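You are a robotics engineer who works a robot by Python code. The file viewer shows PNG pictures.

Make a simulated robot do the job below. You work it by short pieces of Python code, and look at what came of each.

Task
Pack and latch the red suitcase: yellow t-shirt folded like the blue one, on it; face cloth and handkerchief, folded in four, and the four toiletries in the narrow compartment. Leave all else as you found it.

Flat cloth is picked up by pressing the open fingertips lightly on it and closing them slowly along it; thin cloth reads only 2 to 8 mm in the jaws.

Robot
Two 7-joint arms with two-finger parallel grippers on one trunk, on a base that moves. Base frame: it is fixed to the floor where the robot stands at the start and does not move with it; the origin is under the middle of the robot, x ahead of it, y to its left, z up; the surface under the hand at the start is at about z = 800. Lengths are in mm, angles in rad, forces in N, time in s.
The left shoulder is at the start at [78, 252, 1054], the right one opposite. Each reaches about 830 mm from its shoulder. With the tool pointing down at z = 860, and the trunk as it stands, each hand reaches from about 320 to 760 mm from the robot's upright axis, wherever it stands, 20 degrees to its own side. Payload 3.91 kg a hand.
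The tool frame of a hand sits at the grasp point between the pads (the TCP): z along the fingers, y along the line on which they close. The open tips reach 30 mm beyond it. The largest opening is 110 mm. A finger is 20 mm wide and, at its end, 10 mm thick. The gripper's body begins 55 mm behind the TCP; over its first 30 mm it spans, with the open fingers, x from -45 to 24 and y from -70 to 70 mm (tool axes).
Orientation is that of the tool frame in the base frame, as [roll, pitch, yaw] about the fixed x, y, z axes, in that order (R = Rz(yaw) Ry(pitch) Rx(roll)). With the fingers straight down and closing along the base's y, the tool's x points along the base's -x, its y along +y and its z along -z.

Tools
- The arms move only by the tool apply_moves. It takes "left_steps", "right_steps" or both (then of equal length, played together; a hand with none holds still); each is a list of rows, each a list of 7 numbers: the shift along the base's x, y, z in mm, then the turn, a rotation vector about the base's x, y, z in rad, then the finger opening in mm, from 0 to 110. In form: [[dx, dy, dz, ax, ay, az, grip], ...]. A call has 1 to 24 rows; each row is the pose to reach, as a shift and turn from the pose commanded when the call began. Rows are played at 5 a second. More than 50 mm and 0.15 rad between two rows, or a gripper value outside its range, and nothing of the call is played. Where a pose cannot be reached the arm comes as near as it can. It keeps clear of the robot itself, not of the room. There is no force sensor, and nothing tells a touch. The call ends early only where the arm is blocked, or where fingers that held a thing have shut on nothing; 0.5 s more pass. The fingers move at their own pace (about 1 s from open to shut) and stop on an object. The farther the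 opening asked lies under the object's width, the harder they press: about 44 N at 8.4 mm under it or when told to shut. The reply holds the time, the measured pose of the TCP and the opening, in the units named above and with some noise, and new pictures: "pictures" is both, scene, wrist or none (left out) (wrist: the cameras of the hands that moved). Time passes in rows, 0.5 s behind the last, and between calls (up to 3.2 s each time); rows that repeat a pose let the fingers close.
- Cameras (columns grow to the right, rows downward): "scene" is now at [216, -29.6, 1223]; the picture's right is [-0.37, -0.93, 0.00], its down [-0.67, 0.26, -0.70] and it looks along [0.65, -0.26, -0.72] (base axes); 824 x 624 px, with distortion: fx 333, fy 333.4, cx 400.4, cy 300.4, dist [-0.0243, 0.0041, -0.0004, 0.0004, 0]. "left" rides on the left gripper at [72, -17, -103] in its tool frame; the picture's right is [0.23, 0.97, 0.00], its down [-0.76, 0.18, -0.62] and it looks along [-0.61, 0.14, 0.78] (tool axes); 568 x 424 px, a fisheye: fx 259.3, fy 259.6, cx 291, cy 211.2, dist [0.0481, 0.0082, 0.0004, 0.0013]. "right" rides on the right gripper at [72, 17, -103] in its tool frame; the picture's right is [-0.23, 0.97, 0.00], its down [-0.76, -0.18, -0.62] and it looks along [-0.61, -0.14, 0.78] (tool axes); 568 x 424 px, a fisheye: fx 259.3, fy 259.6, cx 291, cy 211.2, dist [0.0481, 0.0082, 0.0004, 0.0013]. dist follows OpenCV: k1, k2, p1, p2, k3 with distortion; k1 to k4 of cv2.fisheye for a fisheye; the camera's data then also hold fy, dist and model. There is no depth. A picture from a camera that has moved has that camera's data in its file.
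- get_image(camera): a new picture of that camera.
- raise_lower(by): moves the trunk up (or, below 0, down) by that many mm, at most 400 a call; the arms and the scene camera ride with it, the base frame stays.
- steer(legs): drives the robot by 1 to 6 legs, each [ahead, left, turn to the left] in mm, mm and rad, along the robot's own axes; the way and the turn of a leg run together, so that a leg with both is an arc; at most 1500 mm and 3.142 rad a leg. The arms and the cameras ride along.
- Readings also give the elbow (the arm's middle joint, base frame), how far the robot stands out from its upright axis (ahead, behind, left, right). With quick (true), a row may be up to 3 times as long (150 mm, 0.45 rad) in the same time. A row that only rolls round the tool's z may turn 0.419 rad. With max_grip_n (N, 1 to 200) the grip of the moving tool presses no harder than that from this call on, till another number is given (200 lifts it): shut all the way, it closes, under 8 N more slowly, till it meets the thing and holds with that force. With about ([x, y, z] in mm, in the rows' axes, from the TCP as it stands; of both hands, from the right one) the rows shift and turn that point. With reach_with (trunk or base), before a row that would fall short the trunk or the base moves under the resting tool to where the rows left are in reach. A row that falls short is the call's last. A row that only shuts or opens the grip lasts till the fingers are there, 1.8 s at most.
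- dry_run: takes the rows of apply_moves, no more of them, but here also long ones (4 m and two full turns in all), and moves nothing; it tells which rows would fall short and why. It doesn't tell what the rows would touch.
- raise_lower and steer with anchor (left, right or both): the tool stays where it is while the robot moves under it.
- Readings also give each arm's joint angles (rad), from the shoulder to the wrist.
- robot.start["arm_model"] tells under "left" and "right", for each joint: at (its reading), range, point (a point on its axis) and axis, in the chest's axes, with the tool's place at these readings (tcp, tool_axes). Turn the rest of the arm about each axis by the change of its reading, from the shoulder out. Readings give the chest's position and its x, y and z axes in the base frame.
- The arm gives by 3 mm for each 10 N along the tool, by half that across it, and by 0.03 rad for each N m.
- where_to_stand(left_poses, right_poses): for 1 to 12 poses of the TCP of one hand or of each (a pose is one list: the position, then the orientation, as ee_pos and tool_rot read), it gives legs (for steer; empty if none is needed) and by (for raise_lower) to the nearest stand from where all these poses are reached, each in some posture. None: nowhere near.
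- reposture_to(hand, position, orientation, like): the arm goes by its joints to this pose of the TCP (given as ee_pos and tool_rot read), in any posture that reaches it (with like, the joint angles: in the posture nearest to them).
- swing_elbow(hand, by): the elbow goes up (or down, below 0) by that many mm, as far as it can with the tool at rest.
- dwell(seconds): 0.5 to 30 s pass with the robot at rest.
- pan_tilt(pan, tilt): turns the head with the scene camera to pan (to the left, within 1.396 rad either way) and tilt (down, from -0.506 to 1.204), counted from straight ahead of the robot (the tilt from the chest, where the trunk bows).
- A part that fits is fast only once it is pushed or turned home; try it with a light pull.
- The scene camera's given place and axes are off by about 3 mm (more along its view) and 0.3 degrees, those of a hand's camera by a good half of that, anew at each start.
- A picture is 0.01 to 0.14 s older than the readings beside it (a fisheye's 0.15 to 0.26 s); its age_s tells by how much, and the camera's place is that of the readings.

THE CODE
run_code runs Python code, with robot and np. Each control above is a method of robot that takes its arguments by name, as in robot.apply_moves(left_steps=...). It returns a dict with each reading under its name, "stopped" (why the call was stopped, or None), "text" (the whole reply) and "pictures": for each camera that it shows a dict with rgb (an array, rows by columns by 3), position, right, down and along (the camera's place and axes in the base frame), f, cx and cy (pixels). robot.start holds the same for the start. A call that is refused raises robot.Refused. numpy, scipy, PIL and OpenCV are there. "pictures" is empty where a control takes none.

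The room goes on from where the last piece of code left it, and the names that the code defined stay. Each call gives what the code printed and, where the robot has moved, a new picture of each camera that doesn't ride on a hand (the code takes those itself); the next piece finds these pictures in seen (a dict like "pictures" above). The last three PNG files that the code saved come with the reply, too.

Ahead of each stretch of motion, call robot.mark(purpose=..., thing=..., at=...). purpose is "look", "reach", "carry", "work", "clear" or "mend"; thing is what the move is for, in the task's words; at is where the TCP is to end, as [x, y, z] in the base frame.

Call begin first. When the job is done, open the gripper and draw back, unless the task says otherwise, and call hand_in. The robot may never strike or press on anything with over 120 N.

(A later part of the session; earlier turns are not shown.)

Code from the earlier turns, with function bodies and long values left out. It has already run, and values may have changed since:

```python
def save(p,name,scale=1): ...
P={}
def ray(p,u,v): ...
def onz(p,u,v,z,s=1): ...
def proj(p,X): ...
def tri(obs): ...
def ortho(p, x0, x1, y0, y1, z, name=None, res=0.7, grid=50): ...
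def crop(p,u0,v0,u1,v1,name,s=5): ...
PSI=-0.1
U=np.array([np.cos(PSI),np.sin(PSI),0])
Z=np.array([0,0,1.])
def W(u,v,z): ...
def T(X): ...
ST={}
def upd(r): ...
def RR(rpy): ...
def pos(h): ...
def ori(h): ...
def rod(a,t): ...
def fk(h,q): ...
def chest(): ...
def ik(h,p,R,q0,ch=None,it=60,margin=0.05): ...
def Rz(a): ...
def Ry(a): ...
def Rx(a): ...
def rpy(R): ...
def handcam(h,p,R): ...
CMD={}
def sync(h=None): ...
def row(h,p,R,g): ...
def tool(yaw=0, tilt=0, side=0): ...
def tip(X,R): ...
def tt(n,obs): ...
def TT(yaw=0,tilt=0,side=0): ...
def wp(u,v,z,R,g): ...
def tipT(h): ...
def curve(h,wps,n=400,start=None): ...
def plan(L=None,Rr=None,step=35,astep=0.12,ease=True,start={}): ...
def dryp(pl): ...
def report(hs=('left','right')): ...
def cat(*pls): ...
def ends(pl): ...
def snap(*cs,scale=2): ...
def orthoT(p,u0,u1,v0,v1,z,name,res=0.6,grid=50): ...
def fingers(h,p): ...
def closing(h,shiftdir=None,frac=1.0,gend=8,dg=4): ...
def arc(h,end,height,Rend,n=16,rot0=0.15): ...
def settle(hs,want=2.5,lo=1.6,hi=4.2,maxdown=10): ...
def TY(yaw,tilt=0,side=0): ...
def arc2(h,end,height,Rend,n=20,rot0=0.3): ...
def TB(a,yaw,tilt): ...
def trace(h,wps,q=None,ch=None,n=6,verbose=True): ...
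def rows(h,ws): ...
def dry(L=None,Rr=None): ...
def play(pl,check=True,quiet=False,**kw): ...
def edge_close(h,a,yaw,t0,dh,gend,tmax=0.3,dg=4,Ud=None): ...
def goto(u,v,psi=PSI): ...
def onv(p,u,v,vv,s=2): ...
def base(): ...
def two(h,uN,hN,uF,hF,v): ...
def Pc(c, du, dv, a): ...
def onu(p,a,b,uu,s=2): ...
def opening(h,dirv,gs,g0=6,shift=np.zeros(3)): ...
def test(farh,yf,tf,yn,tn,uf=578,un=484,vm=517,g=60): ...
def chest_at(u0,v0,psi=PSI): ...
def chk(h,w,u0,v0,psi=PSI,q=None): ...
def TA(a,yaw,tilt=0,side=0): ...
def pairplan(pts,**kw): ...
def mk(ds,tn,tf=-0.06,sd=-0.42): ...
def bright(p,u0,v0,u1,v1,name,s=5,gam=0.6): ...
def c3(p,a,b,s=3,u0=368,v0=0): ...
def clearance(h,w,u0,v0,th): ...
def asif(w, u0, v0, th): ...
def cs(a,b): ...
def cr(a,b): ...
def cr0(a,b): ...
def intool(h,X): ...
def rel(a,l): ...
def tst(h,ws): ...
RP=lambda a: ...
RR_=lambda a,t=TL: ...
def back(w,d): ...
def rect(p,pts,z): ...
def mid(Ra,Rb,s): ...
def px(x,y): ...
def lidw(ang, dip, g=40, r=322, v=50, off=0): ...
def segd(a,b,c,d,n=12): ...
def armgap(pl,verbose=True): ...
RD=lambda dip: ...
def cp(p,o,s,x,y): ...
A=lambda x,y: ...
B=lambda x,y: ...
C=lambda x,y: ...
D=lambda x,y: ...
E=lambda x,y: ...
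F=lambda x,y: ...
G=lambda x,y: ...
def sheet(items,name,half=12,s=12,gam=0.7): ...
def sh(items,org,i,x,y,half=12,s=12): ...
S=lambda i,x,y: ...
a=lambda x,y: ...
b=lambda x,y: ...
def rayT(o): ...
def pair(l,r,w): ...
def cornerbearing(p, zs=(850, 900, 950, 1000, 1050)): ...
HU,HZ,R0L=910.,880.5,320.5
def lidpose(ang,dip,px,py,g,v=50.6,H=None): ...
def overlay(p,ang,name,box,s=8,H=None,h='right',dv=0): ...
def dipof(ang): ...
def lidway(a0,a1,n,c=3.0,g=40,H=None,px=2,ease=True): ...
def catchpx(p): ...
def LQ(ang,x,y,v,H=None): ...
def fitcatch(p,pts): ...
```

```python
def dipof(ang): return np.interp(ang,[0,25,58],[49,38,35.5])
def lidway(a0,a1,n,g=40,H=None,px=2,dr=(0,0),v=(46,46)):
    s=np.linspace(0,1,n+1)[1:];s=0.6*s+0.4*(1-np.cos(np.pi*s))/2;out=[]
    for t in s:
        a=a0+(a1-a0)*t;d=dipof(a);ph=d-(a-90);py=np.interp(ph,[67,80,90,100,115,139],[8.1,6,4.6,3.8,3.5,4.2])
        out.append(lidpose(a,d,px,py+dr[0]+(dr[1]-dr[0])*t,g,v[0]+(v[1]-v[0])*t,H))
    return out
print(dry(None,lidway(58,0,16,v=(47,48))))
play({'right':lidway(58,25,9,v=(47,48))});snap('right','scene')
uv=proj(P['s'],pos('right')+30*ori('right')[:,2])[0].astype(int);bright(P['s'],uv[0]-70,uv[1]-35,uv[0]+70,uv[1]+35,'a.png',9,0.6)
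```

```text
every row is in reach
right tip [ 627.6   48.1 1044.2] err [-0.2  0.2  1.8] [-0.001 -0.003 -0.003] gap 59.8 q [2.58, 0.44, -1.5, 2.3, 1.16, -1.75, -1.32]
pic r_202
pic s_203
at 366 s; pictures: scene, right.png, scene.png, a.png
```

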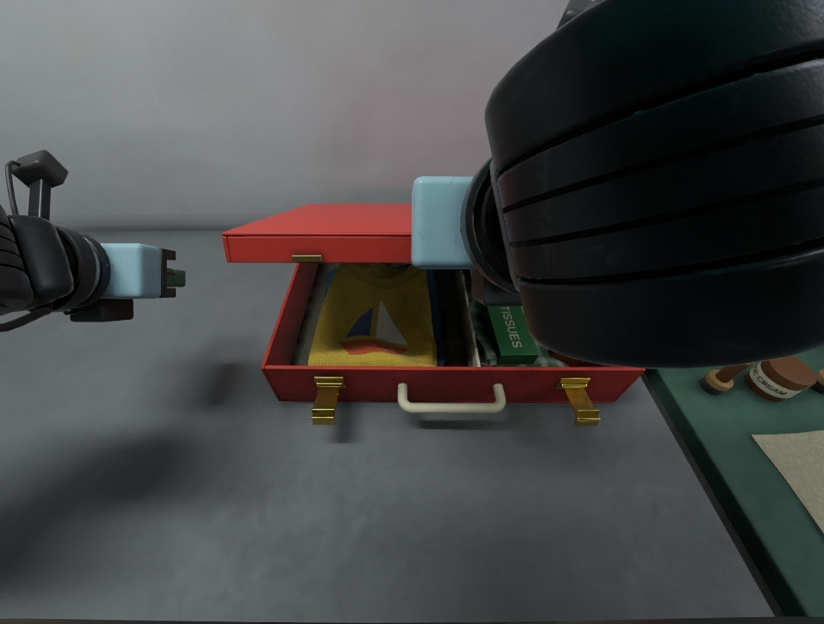

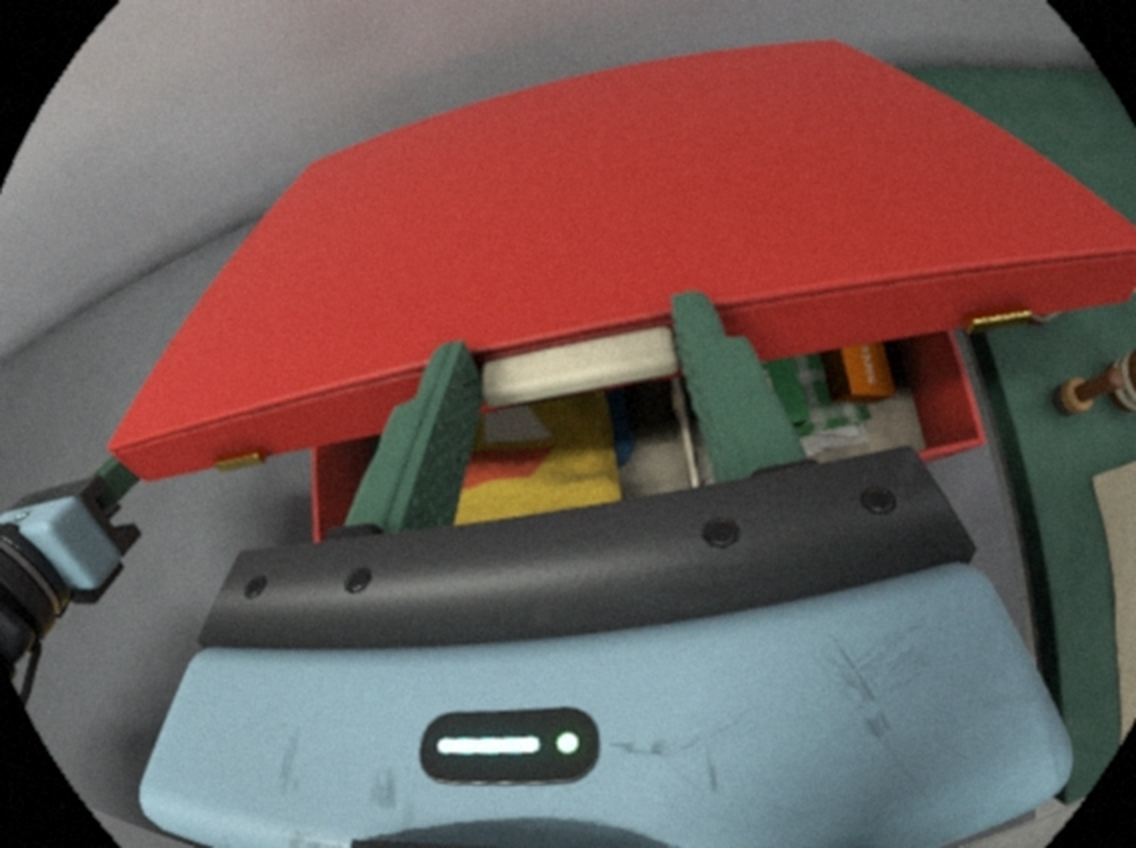

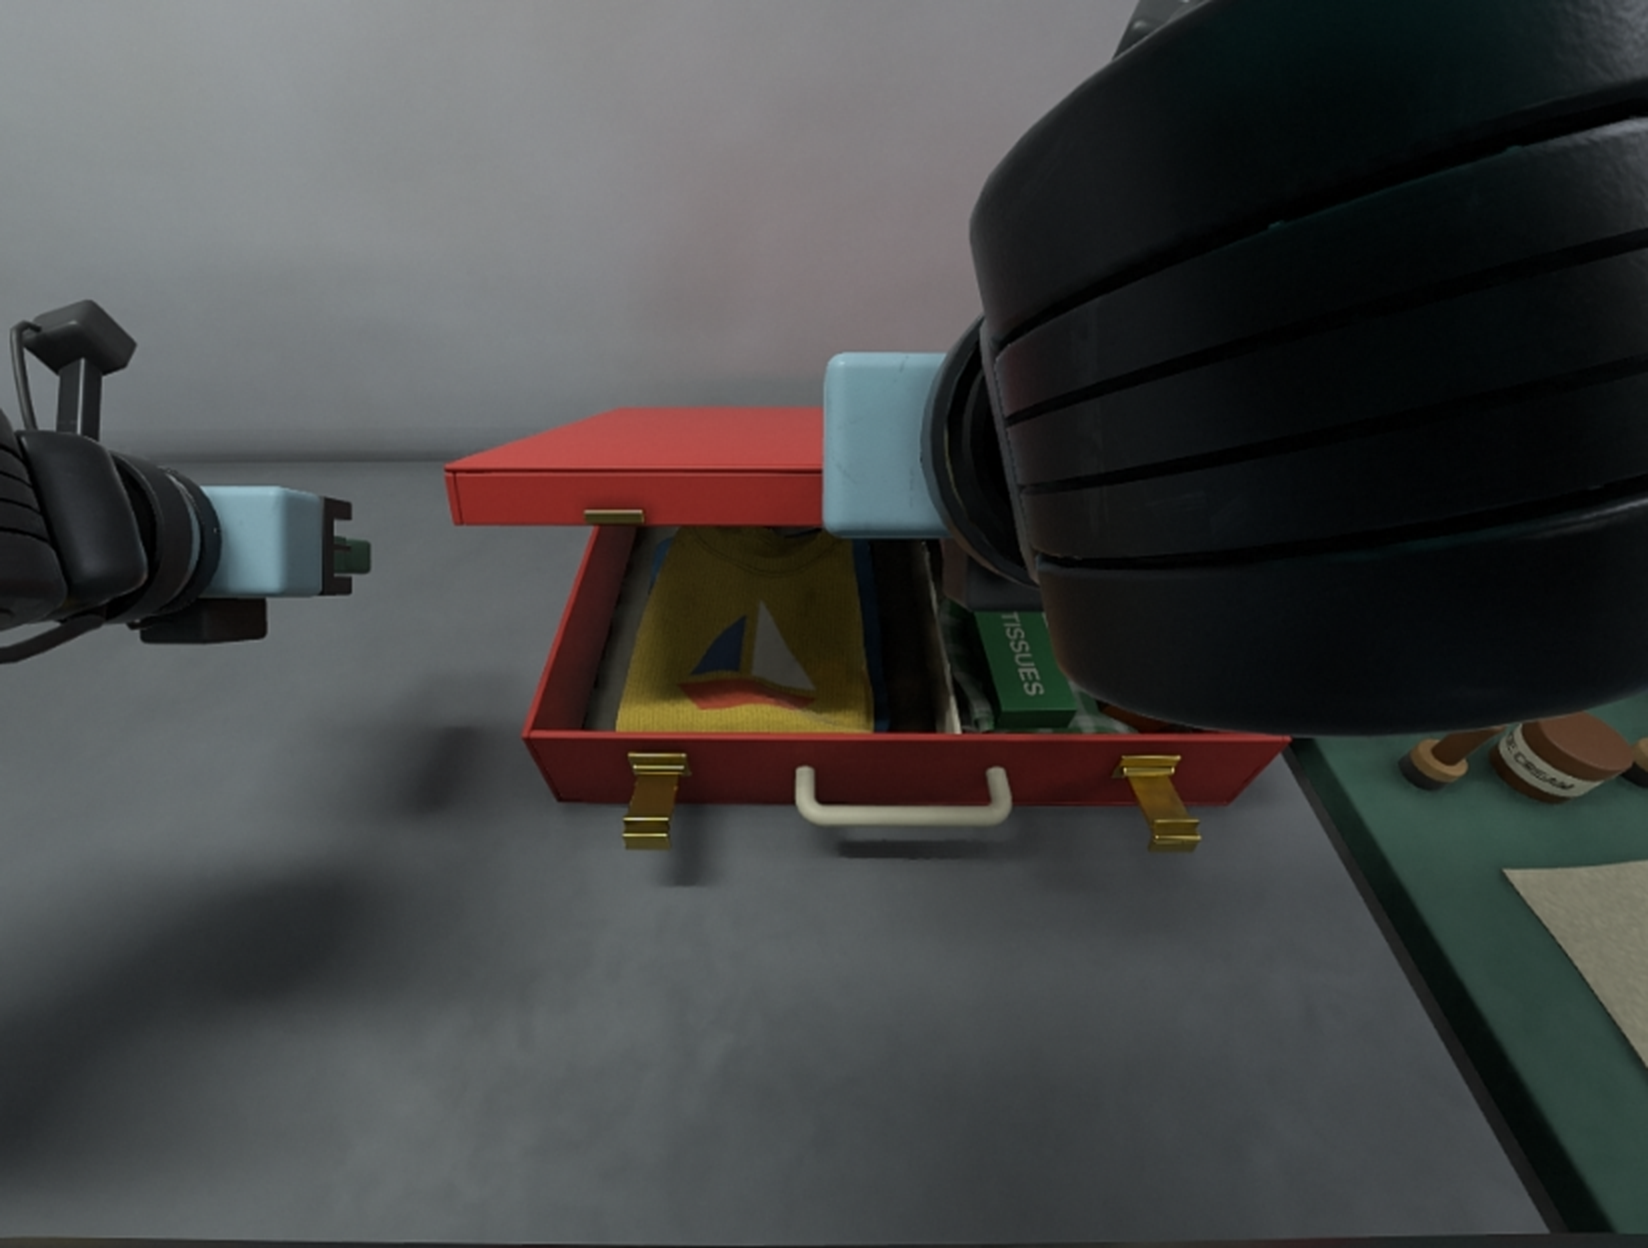

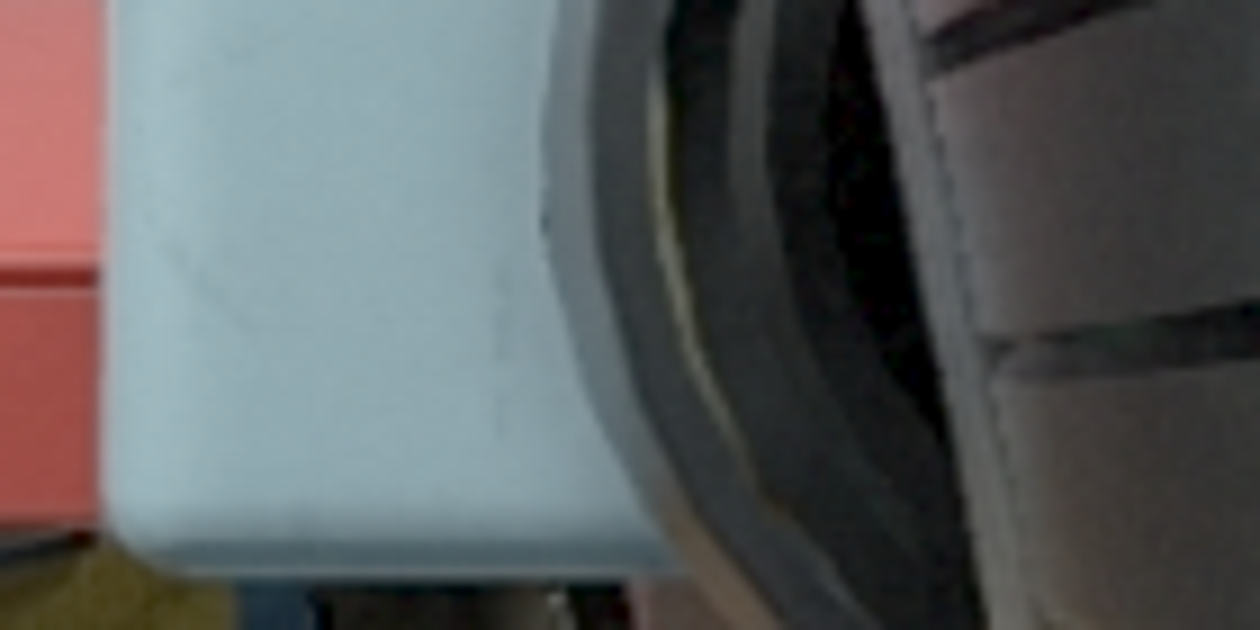

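```python
print(catchpx(P['r']))
c=[c for c in catchpx(P['r']) if 60<c[1]<600];print(c)
print(fitcatch(P['r'],[(119.3,230.5),(499.5,159.5)]))
print(dry(None,lidway(25,0,10,v=(48,48.5))))
play({'right':lidway(25,1.0,8,v=(48,48.5))});snap('right','scene')
```

```text
[([501.0, 160.4], np.int32(159)), ([434.6, 182.8], np.int32(80)), ([535.2, 199.4], np.int32(89)), ([275.5, 237.0], np.int32(2781)), ([241.9, 219.4], np.int32(88)), ([120.3, 231.6], np.int32(101))]
[([501.0, 160.4], np.int32(159)), ([434.6, 182.8], np.int32(80)), ([535.2, 199.4], np.int32(89)), ([241.9, 219.4], np.int32(88)), ([120.3, 231.6], np.int32(101))]
(array([ 617.5 ,   51.8 , 1024.65]), np.float64(26.24), np.float64(326.1), array([  1. , 297. ,   0.3]))
every row is in reach
right tip [584.9  48.4 913.3] err [-1.  -0.1 -0.4] [-0.001 -0.003 -0.002] gap 59.8 q [2.37, 0.38, -1.66, 2.43, 1.06, -1.74, -1.12]
pic r_204
pic s_205
at 368 s; pictures: scene, right.png, scene.png
```

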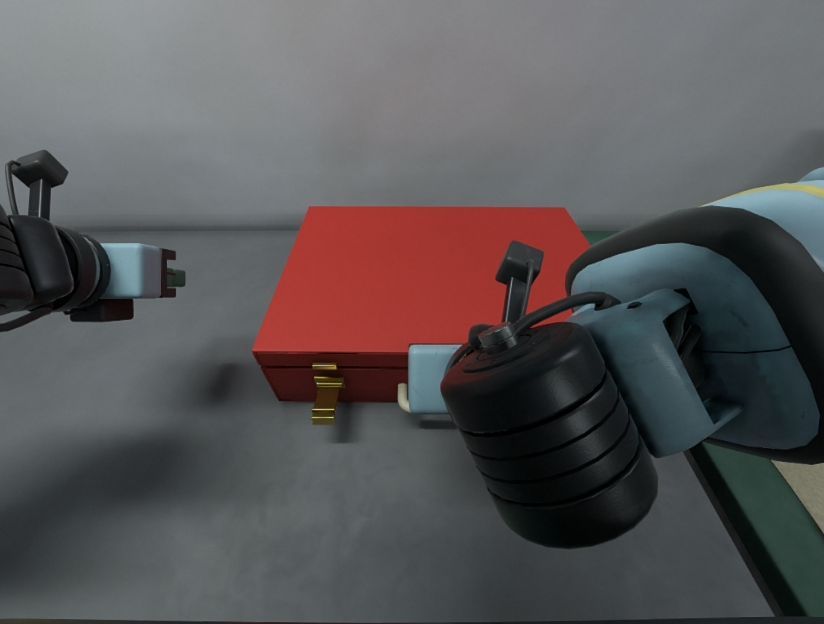

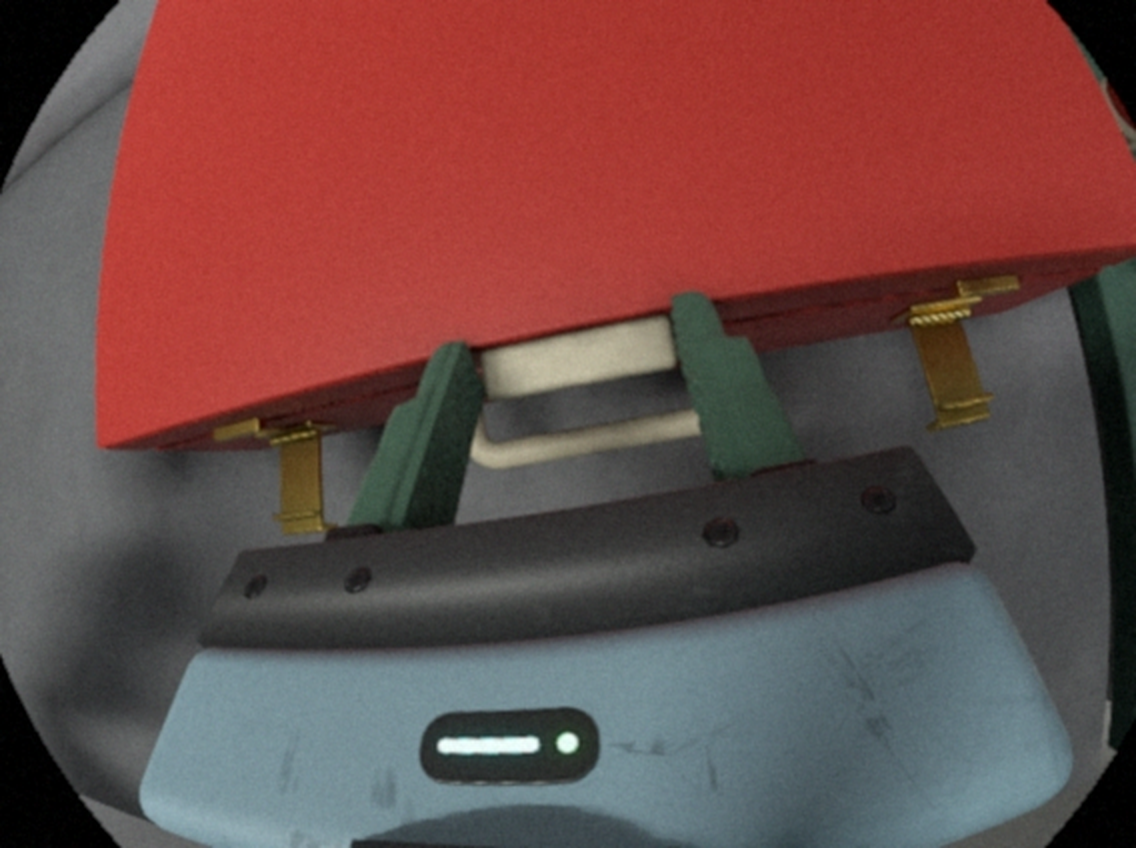

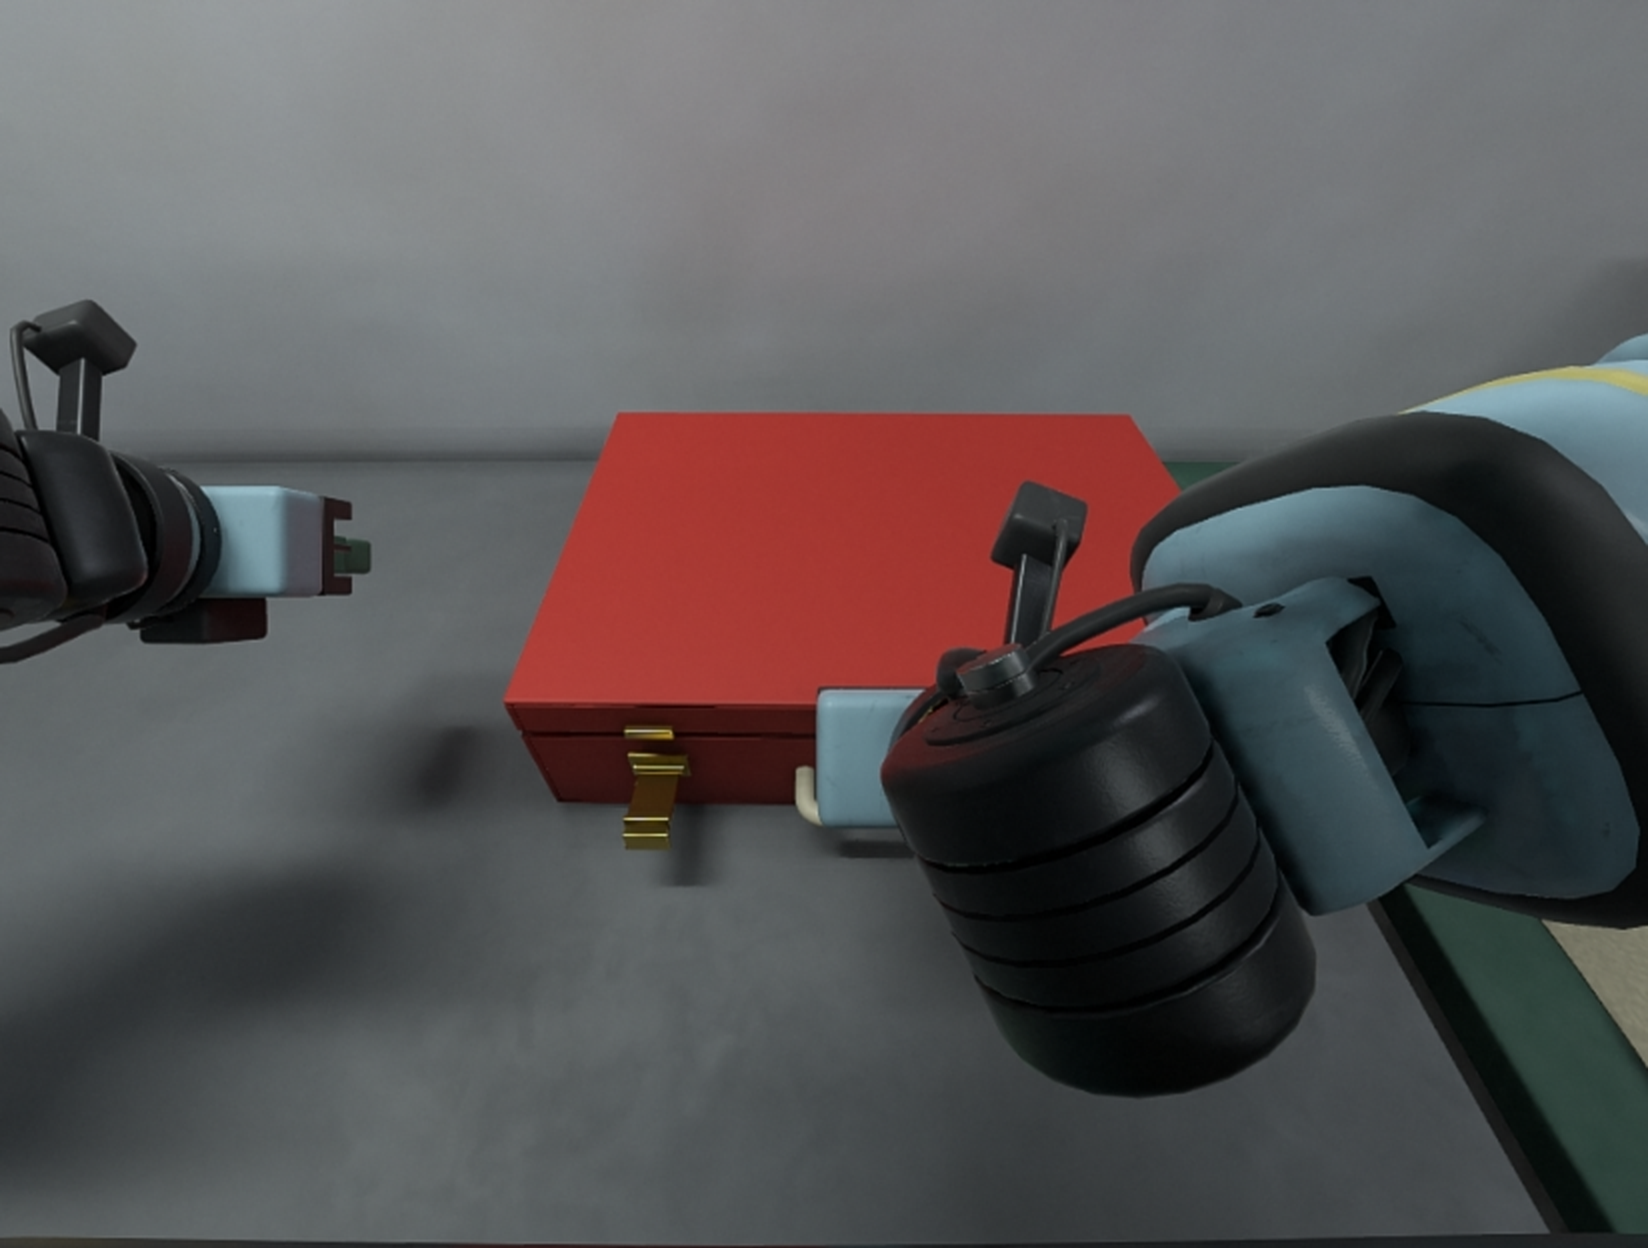

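```python
bright(P['s'],245,340,365,435,'a.png',10,0.6)
w=lidpose(-0.3,49,2,4.6,40,48.5)
play(plan(None,[w],step=4));snap('scene');bright(P['s'],245,340,365,435,'b.png',10,0.6)
```

```text
right tip [584.5  48.4 908.3] err [-0.3  0.1  2.1] [-0.003 -0.003 -0.007] gap 59.8 q [2.38, 0.38, -1.68, 2.43, 1.06, -1.73, -1.1]
pic s_206
at 369 s; pictures: scene, a.png, scene.png, b.png
```

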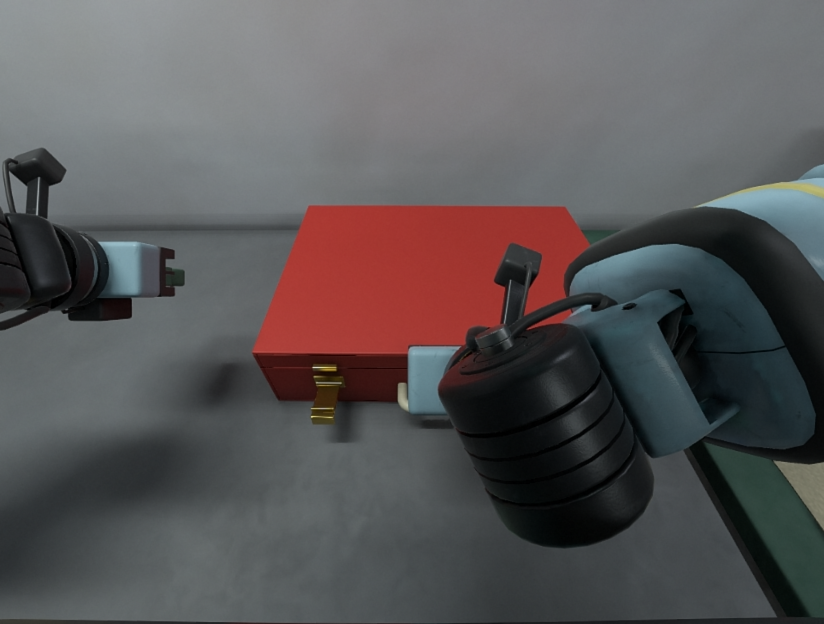

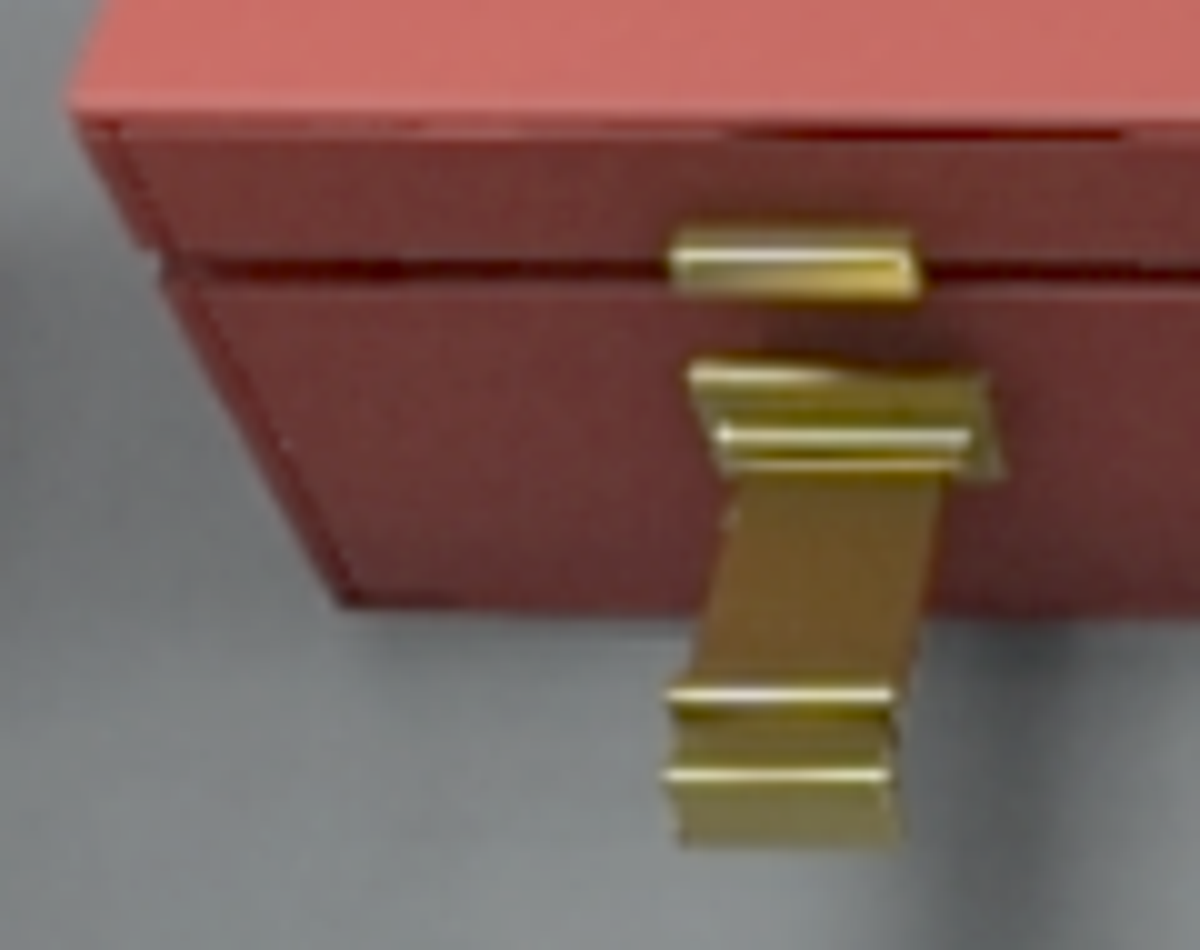

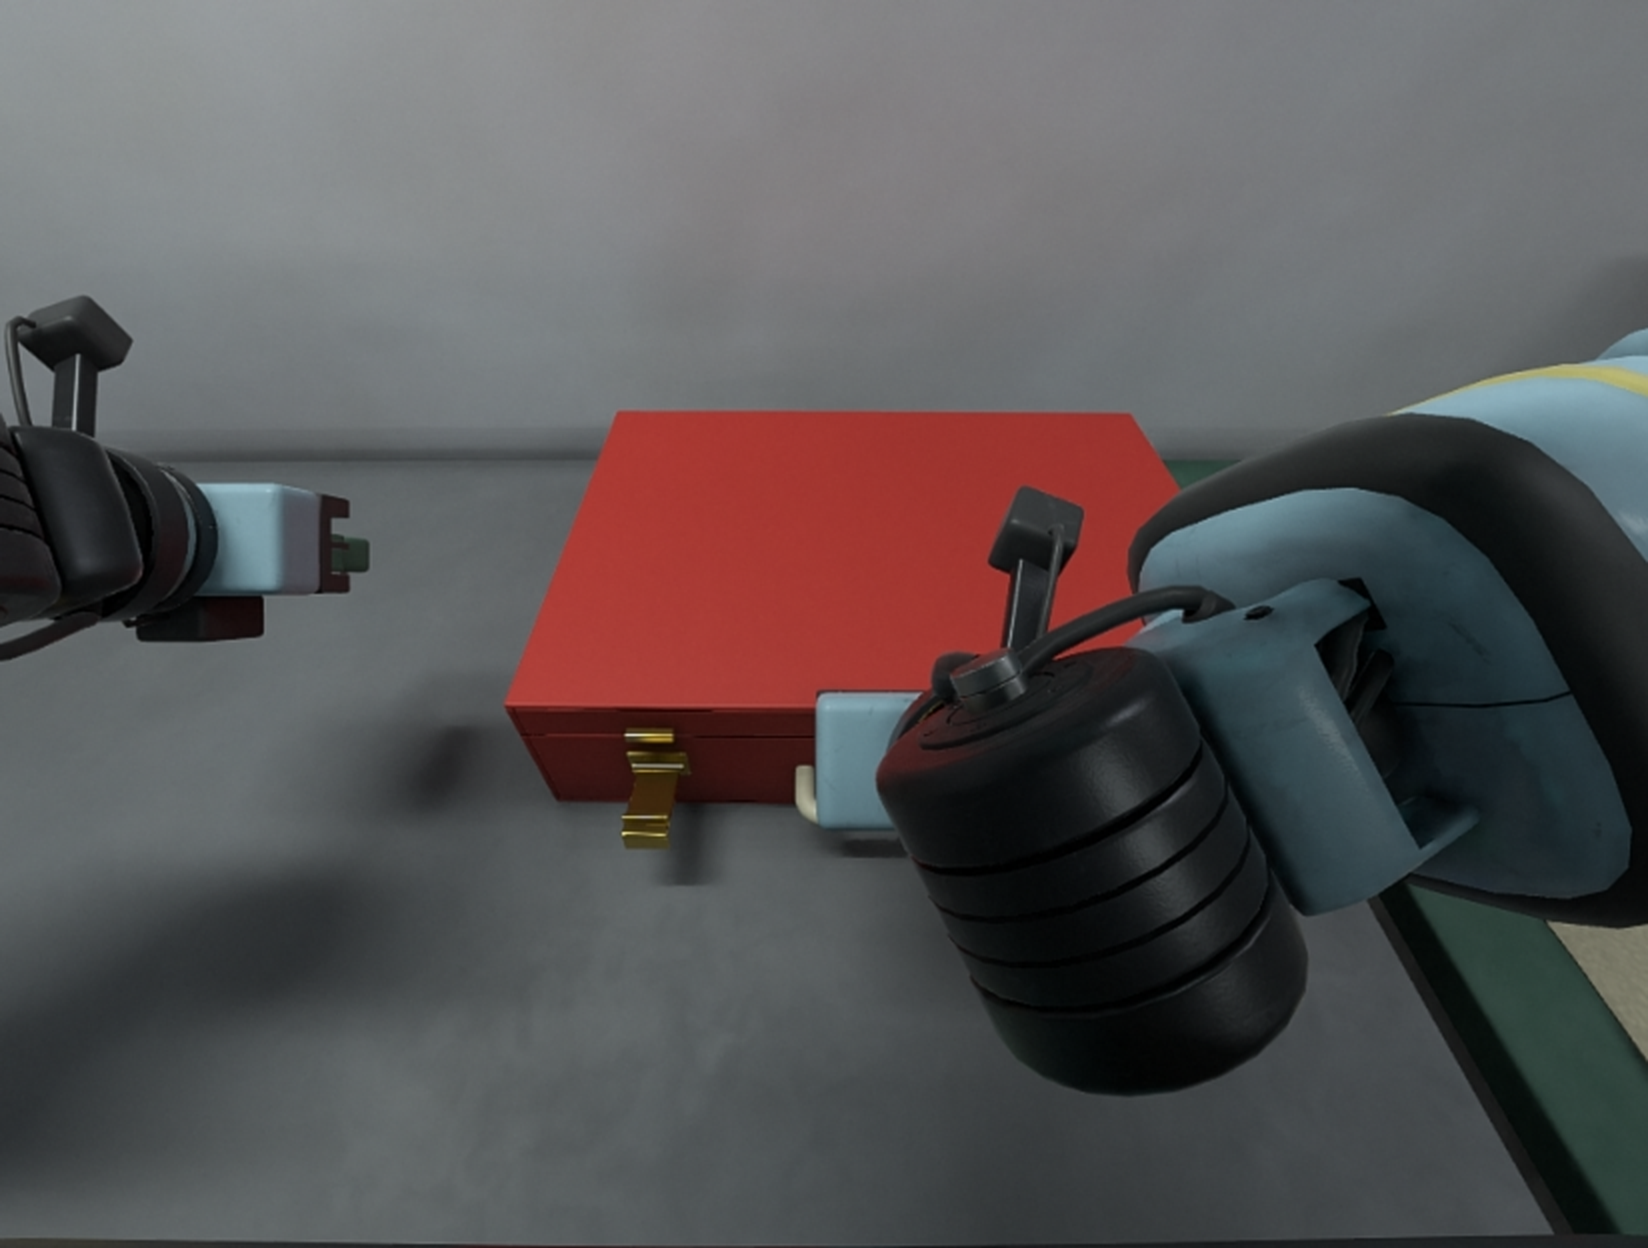

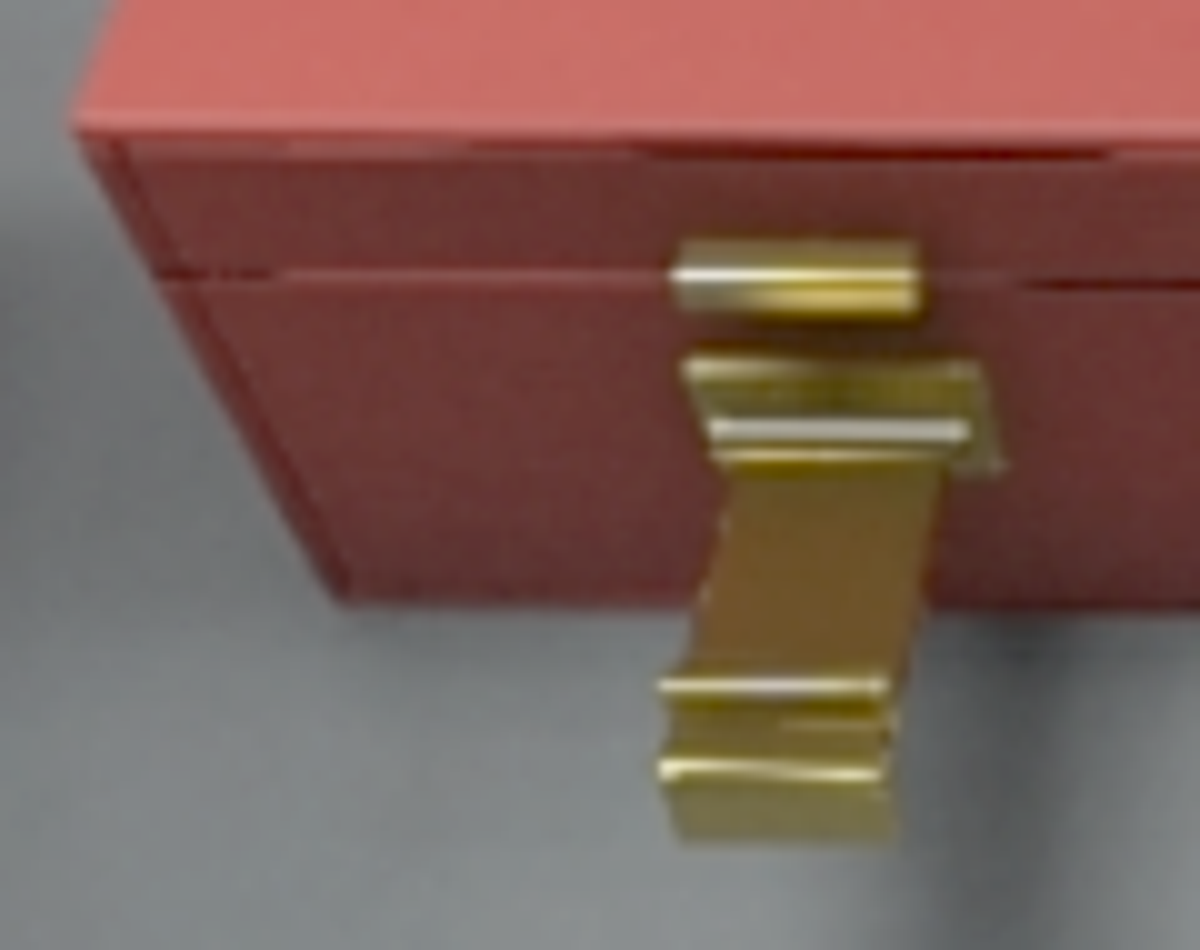

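```python
def hasppose(hu,hz,v,th,dl,ell=14,push=0,drop=0,g=0):
    t=np.radians(th);d=np.radians(dl)
    lip=np.array([hu,hz])+43*np.array([-np.sin(t),np.cos(t)])+13*np.array([-np.cos(t),-np.sin(t)])
    c=lip+ell*np.array([np.cos(d),-np.sin(d)])-(10+drop)*np.array([np.sin(d),np.cos(d)])+np.array([push,0])
    return wp(c[0],v,c[1],RD(dl),g)
for u0 in (20,0,-30):
    for h,v,hz in(('left',198,864),('right',-99,858)):
        q=np.array(ST[h+'_joint angles']);print(u0,h)
        for w in [hasppose(581,hz,v,85,25,-22,0,14),hasppose(581,hz,v,85,25),hasppose(581,hz,v,40,25),hasppose(581,hz,v,0,25)]:
            q,e,a,pts=ik(h,w[0],w[1],q,chest_at(u0,50,PSI),it=200);print('  ',T(w[0]+30*w[1][:,2]),q.round(2),round(e,1),T(pts[3]).round())
```

```text
20 left
   [506.9 198.  842.3] [ 2.58  0.26 -2.52  2.46 -2.81  1.61  2.55] 7.4 [ 402.  372. 1168.]
   [545.5 198.  839.8] [ 2.6   0.3  -2.52  2.37 -2.81  1.48  2.49] 3.3 [ 397.  384. 1174.]
   [551.9 198.  873.6] [ 2.7   0.34 -2.5   2.4  -2.77  1.42  2.45] 0.0 [ 380.  398. 1200.]
   [576.5 198.  892. ] [ 2.76  0.37 -2.49  2.34 -2.73  1.32  2.39] 0.0 [ 370.  404. 1214.]
20 right
   [506.9 -99.  836.3] [ 2.24  0.57 -2.21  2.46  0.14 -1.72 -1.02] 5.6 [ 391. -361. 1063.]
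   [545.5 -99.  833.8] [ 2.27  0.6  -2.2   2.37  0.16 -1.59 -1.05] 0.0 [ 386. -369. 1072.]
   [551.9 -99.  867.6] [ 2.35  0.62 -2.15  2.39  0.25 -1.56 -1.1 ] 0.0 [ 379. -376. 1095.]
   [576.5 -99.  886. ] [ 2.4   0.64 -2.12  2.33  0.32 -1.48 -1.15] 0.0 [ 375. -379. 1109.]
0 left
   [506.9 198.  842.3] [ 2.6   0.29 -2.52  2.43 -2.81  1.54  2.52] 2.6 [ 377.  380. 1174.]
   [545.5 198.  839.8] [ 2.61  0.31 -2.52  2.31 -2.81  1.42  2.46] 3.3 [ 375.  387. 1174.]
   [551.9 198.  873.6] [ 2.7   0.35 -2.5   2.34 -2.78  1.36  2.42] 0.0 [ 360.  400. 1200.]
   [576.5 198.  892. ] [ 2.75  0.37 -2.49  2.27 -2.73  1.26  2.37] 0.0 [ 351.  405. 1213.]
0 right
   [506.9 -99.  836.3] [ 2.24  0.61 -2.18  2.43  0.14 -1.65 -1.06] 0.1 [ 365. -371. 1064.]
   [545.5 -99.  833.8] [ 2.26  0.61 -2.17  2.31  0.16 -1.52 -1.09] 0.0 [ 364. -372. 1069.]
   [551.9 -99.  867.6] [ 2.34  0.63 -2.12  2.33  0.26 -1.5  -1.14] 0.0 [ 358. -379. 1091.]
   [576.5 -99.  886. ] [ 2.38  0.64 -2.09  2.27  0.32 -1.42 -1.19] 0.0 [ 355. -380. 1104.]
-30 left
   [506.9 198.  842.3] [ 2.61  0.31 -2.52  2.34 -2.81  1.44  2.47] 2.9 [ 345.  387. 1176.]
   [545.5 198.  839.8] [ 2.61  0.32 -2.52  2.22 -2.81  1.33  2.42] 3.0 [ 345.  391. 1174.]
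   [551.9 198.  873.6] [ 2.69  0.36 -2.5   2.24 -2.77  1.27  2.39] 0.0 [ 330.  401. 1198.]
   [576.5 198.  892. ] [ 2.73  0.36 -2.49  2.17 -2.73  1.18  2.33] 0.0 [ 323.  404. 1209.]
-30 right
   [506.9 -99.  836.3] [ 2.24  0.63 -2.14  2.34  0.15 -1.56 -1.12] 0.1 [ 332. -377. 1062.]
   [545.5 -99.  833.8] [ 2.24  0.62 -2.13  2.22  0.17 -1.44 -1.14] 0.0 [ 333. -375. 1065.]
   [551.9 -99.  867.6] [ 2.32  0.64 -2.09  2.23  0.27 -1.42 -1.19] 0.0 [ 328. -380. 1086.]
   [576.5 -99.  886. ] [ 2.36  0.64 -2.06  2.17  0.33 -1.35 -1.24] 0.0 [ 327. -379. 1098.]
at 369 s; pictures: none, as the robot has not moved
```

```python
for dl in (25,30,34):
  for u0,v0 in ((-10,20),(-10,50),(-10,90),(-10,112)):
    out=[]
    for h,v,hz in(('left',198,864),('right',-99,858)):
        q=np.array(ST[h+'_joint angles']);es=[]
        for w in [hasppose(581,hz,v,85,dl,-22,0,14),hasppose(581,hz,v,85,dl),hasppose(581,hz,v,0,dl)]:
            q,e,a,pts=ik(h,w[0],w[1],q,chest_at(u0,v0,PSI),it=300,margin=0.1);es.append(round(e,1))
            if len(es)==2: qq=q.round(2).tolist();el=T(pts[3]).round().tolist()
        out.append((es,qq,el))
    print(dl,u0,v0,'L',out[0][0],out[0][1],out[0][2],'R',out[1][0],out[1][1][3:6])
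```

```text
25 -10 20 L [np.float64(16.4), np.float64(15.2), np.float64(3.2)] [2.61, 0.43, -2.47, 2.3, -2.76, 1.37, 2.32] [354.0, 394.0, 1171.0] R [np.float64(0.1), np.float64(0.0), np.float64(0.1)] [2.24, 0.22, -1.54]
25 -10 50 L [np.float64(8.3), np.float64(8.5), np.float64(0.0)] [2.6, 0.33, -2.47, 2.28, -2.76, 1.4, 2.4] [365.0, 393.0, 1171.0] R [np.float64(0.1), np.float64(0.0), np.float64(0.1)] [2.28, 0.17, -1.49]
25 -10 90 L [np.float64(0.0), np.float64(0.0), np.float64(0.1)] [2.55, 0.24, -2.43, 2.23, -2.76, 1.43, 2.43] [376.0, 404.0, 1161.0] R [np.float64(7.6), np.float64(0.0), np.float64(0.1)] [2.32, 0.1, -1.42]
25 -10 112 L [np.float64(0.1), np.float64(0.0), np.float64(0.1)] [2.44, 0.28, -2.29, 2.19, -2.76, 1.5, 2.3] [384.0, 433.0, 1129.0] R [np.float64(11.8), np.float64(0.0), np.float64(0.1)] [2.33, 0.06, -1.36]
30 -10 20 L [np.float64(8.2), np.float64(5.9), np.float64(0.0)] [2.62, 0.5, -2.47, 2.3, -2.76, 1.28, 2.27] [345.0, 414.0, 1169.0] R [np.float64(0.0), np.float64(0.0), np.float64(0.1)] [2.24, 0.33, -1.49]
30 -10 50 L [np.float64(0.1), np.float64(0.1), np.float64(0.1)] [2.6, 0.4, -2.46, 2.28, -2.76, 1.31, 2.34] [358.0, 414.0, 1169.0] R [np.float64(0.0), np.float64(0.0), np.float64(0.1)] [2.28, 0.28, -1.45]
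30 -10 90 L [np.float64(0.1), np.float64(0.0), np.float64(0.1)] [2.33, 0.47, -2.12, 2.23, -2.76, 1.48, 2.06] [372.0, 471.0, 1092.0] R [np.float64(8.5), np.float64(0.0), np.float64(0.1)] [2.31, 0.23, -1.37]
30 -10 112 L [np.float64(0.0), np.float64(0.0), np.float64(0.1)] [2.24, 0.44, -2.02, 2.19, -2.76, 1.54, 2.0] [379.0, 481.0, 1069.0] R [np.float64(12.7), np.float64(0.0), np.float64(0.1)] [2.33, 0.2, -1.32]
34 -10 20 L [np.float64(5.7), np.float64(0.1), np.float64(0.1)] [2.37, 0.73, -2.15, 2.3, -2.76, 1.33, 1.93] [328.0, 475.0, 1094.0] R [np.float64(0.0), np.float64(0.0), np.float64(0.1)] [2.23, 0.42, -1.46]
34 -10 50 L [np.float64(0.1), np.float64(0.0), np.float64(0.1)] [2.19, 0.69, -1.94, 2.27, -2.76, 1.44, 1.82] [341.0, 492.0, 1053.0] R [np.float64(0.0), np.float64(0.0), np.float64(0.1)] [2.27, 0.38, -1.41]
34 -10 90 L [np.float64(0.1), np.float64(0.0), np.float64(0.1)] [2.07, 0.58, -1.81, 2.22, -2.76, 1.55, 1.77] [359.0, 500.0, 1023.0] R [np.float64(6.8), np.float64(0.0), np.float64(0.1)] [2.31, 0.34, -1.34]
34 -10 112 L [np.float64(0.1), np.float64(0.0), np.float64(0.1)] [2.05, 0.51, -1.78, 2.18, -2.75, 1.58, 1.77] [369.0, 502.0, 1017.0] R [np.float64(10.9), np.float64(0.0), np.float64(0.1)] [2.32, 0.32, -1.29]
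at 369 s; pictures: none, as the robot has not moved
```

```python
robot.mark(purpose='clear',thing='suitcase lid',at=W(418,-9,914).round().tolist())
c=CMD['right']
play({'right':[(c[0]+2*Z,c[1],84),(c[0]+7*Z-3*U,c[1],84)]},check=False)
r=goto(-5,55);snap('left','right','scene')
```

```text
right tip [581.6  48.2 913.7] err [-0.3 -0.3  0.5] [-0.005 -0.003  0.002] gap 84.0 q [2.39, 0.38, -1.66, 2.44, 1.08, -1.73, -1.11]
stopped None base [-5.3 53.3  0. ] -0.096 out [530.0, 310.0, 610.0, 420.0] t 371.3
left tip [518.4 336.2 950.3] err [0. 0. 0.] [0. 0. 0.] gap 0.0 q [2.32, 1.19, -1.56, 2.37, -2.14, 1.36, 1.24]
right tip [421.3  -6.3 914. ] err [0. 0. 0.] [0. 0. 0.] gap 84.0 q [2.39, 0.38, -1.66, 2.44, 1.08, -1.73, -1.11]
pic l_207
pic r_208
pic s_209
at 371 s; pictures: scene, left.png, right.png, scene.png
```

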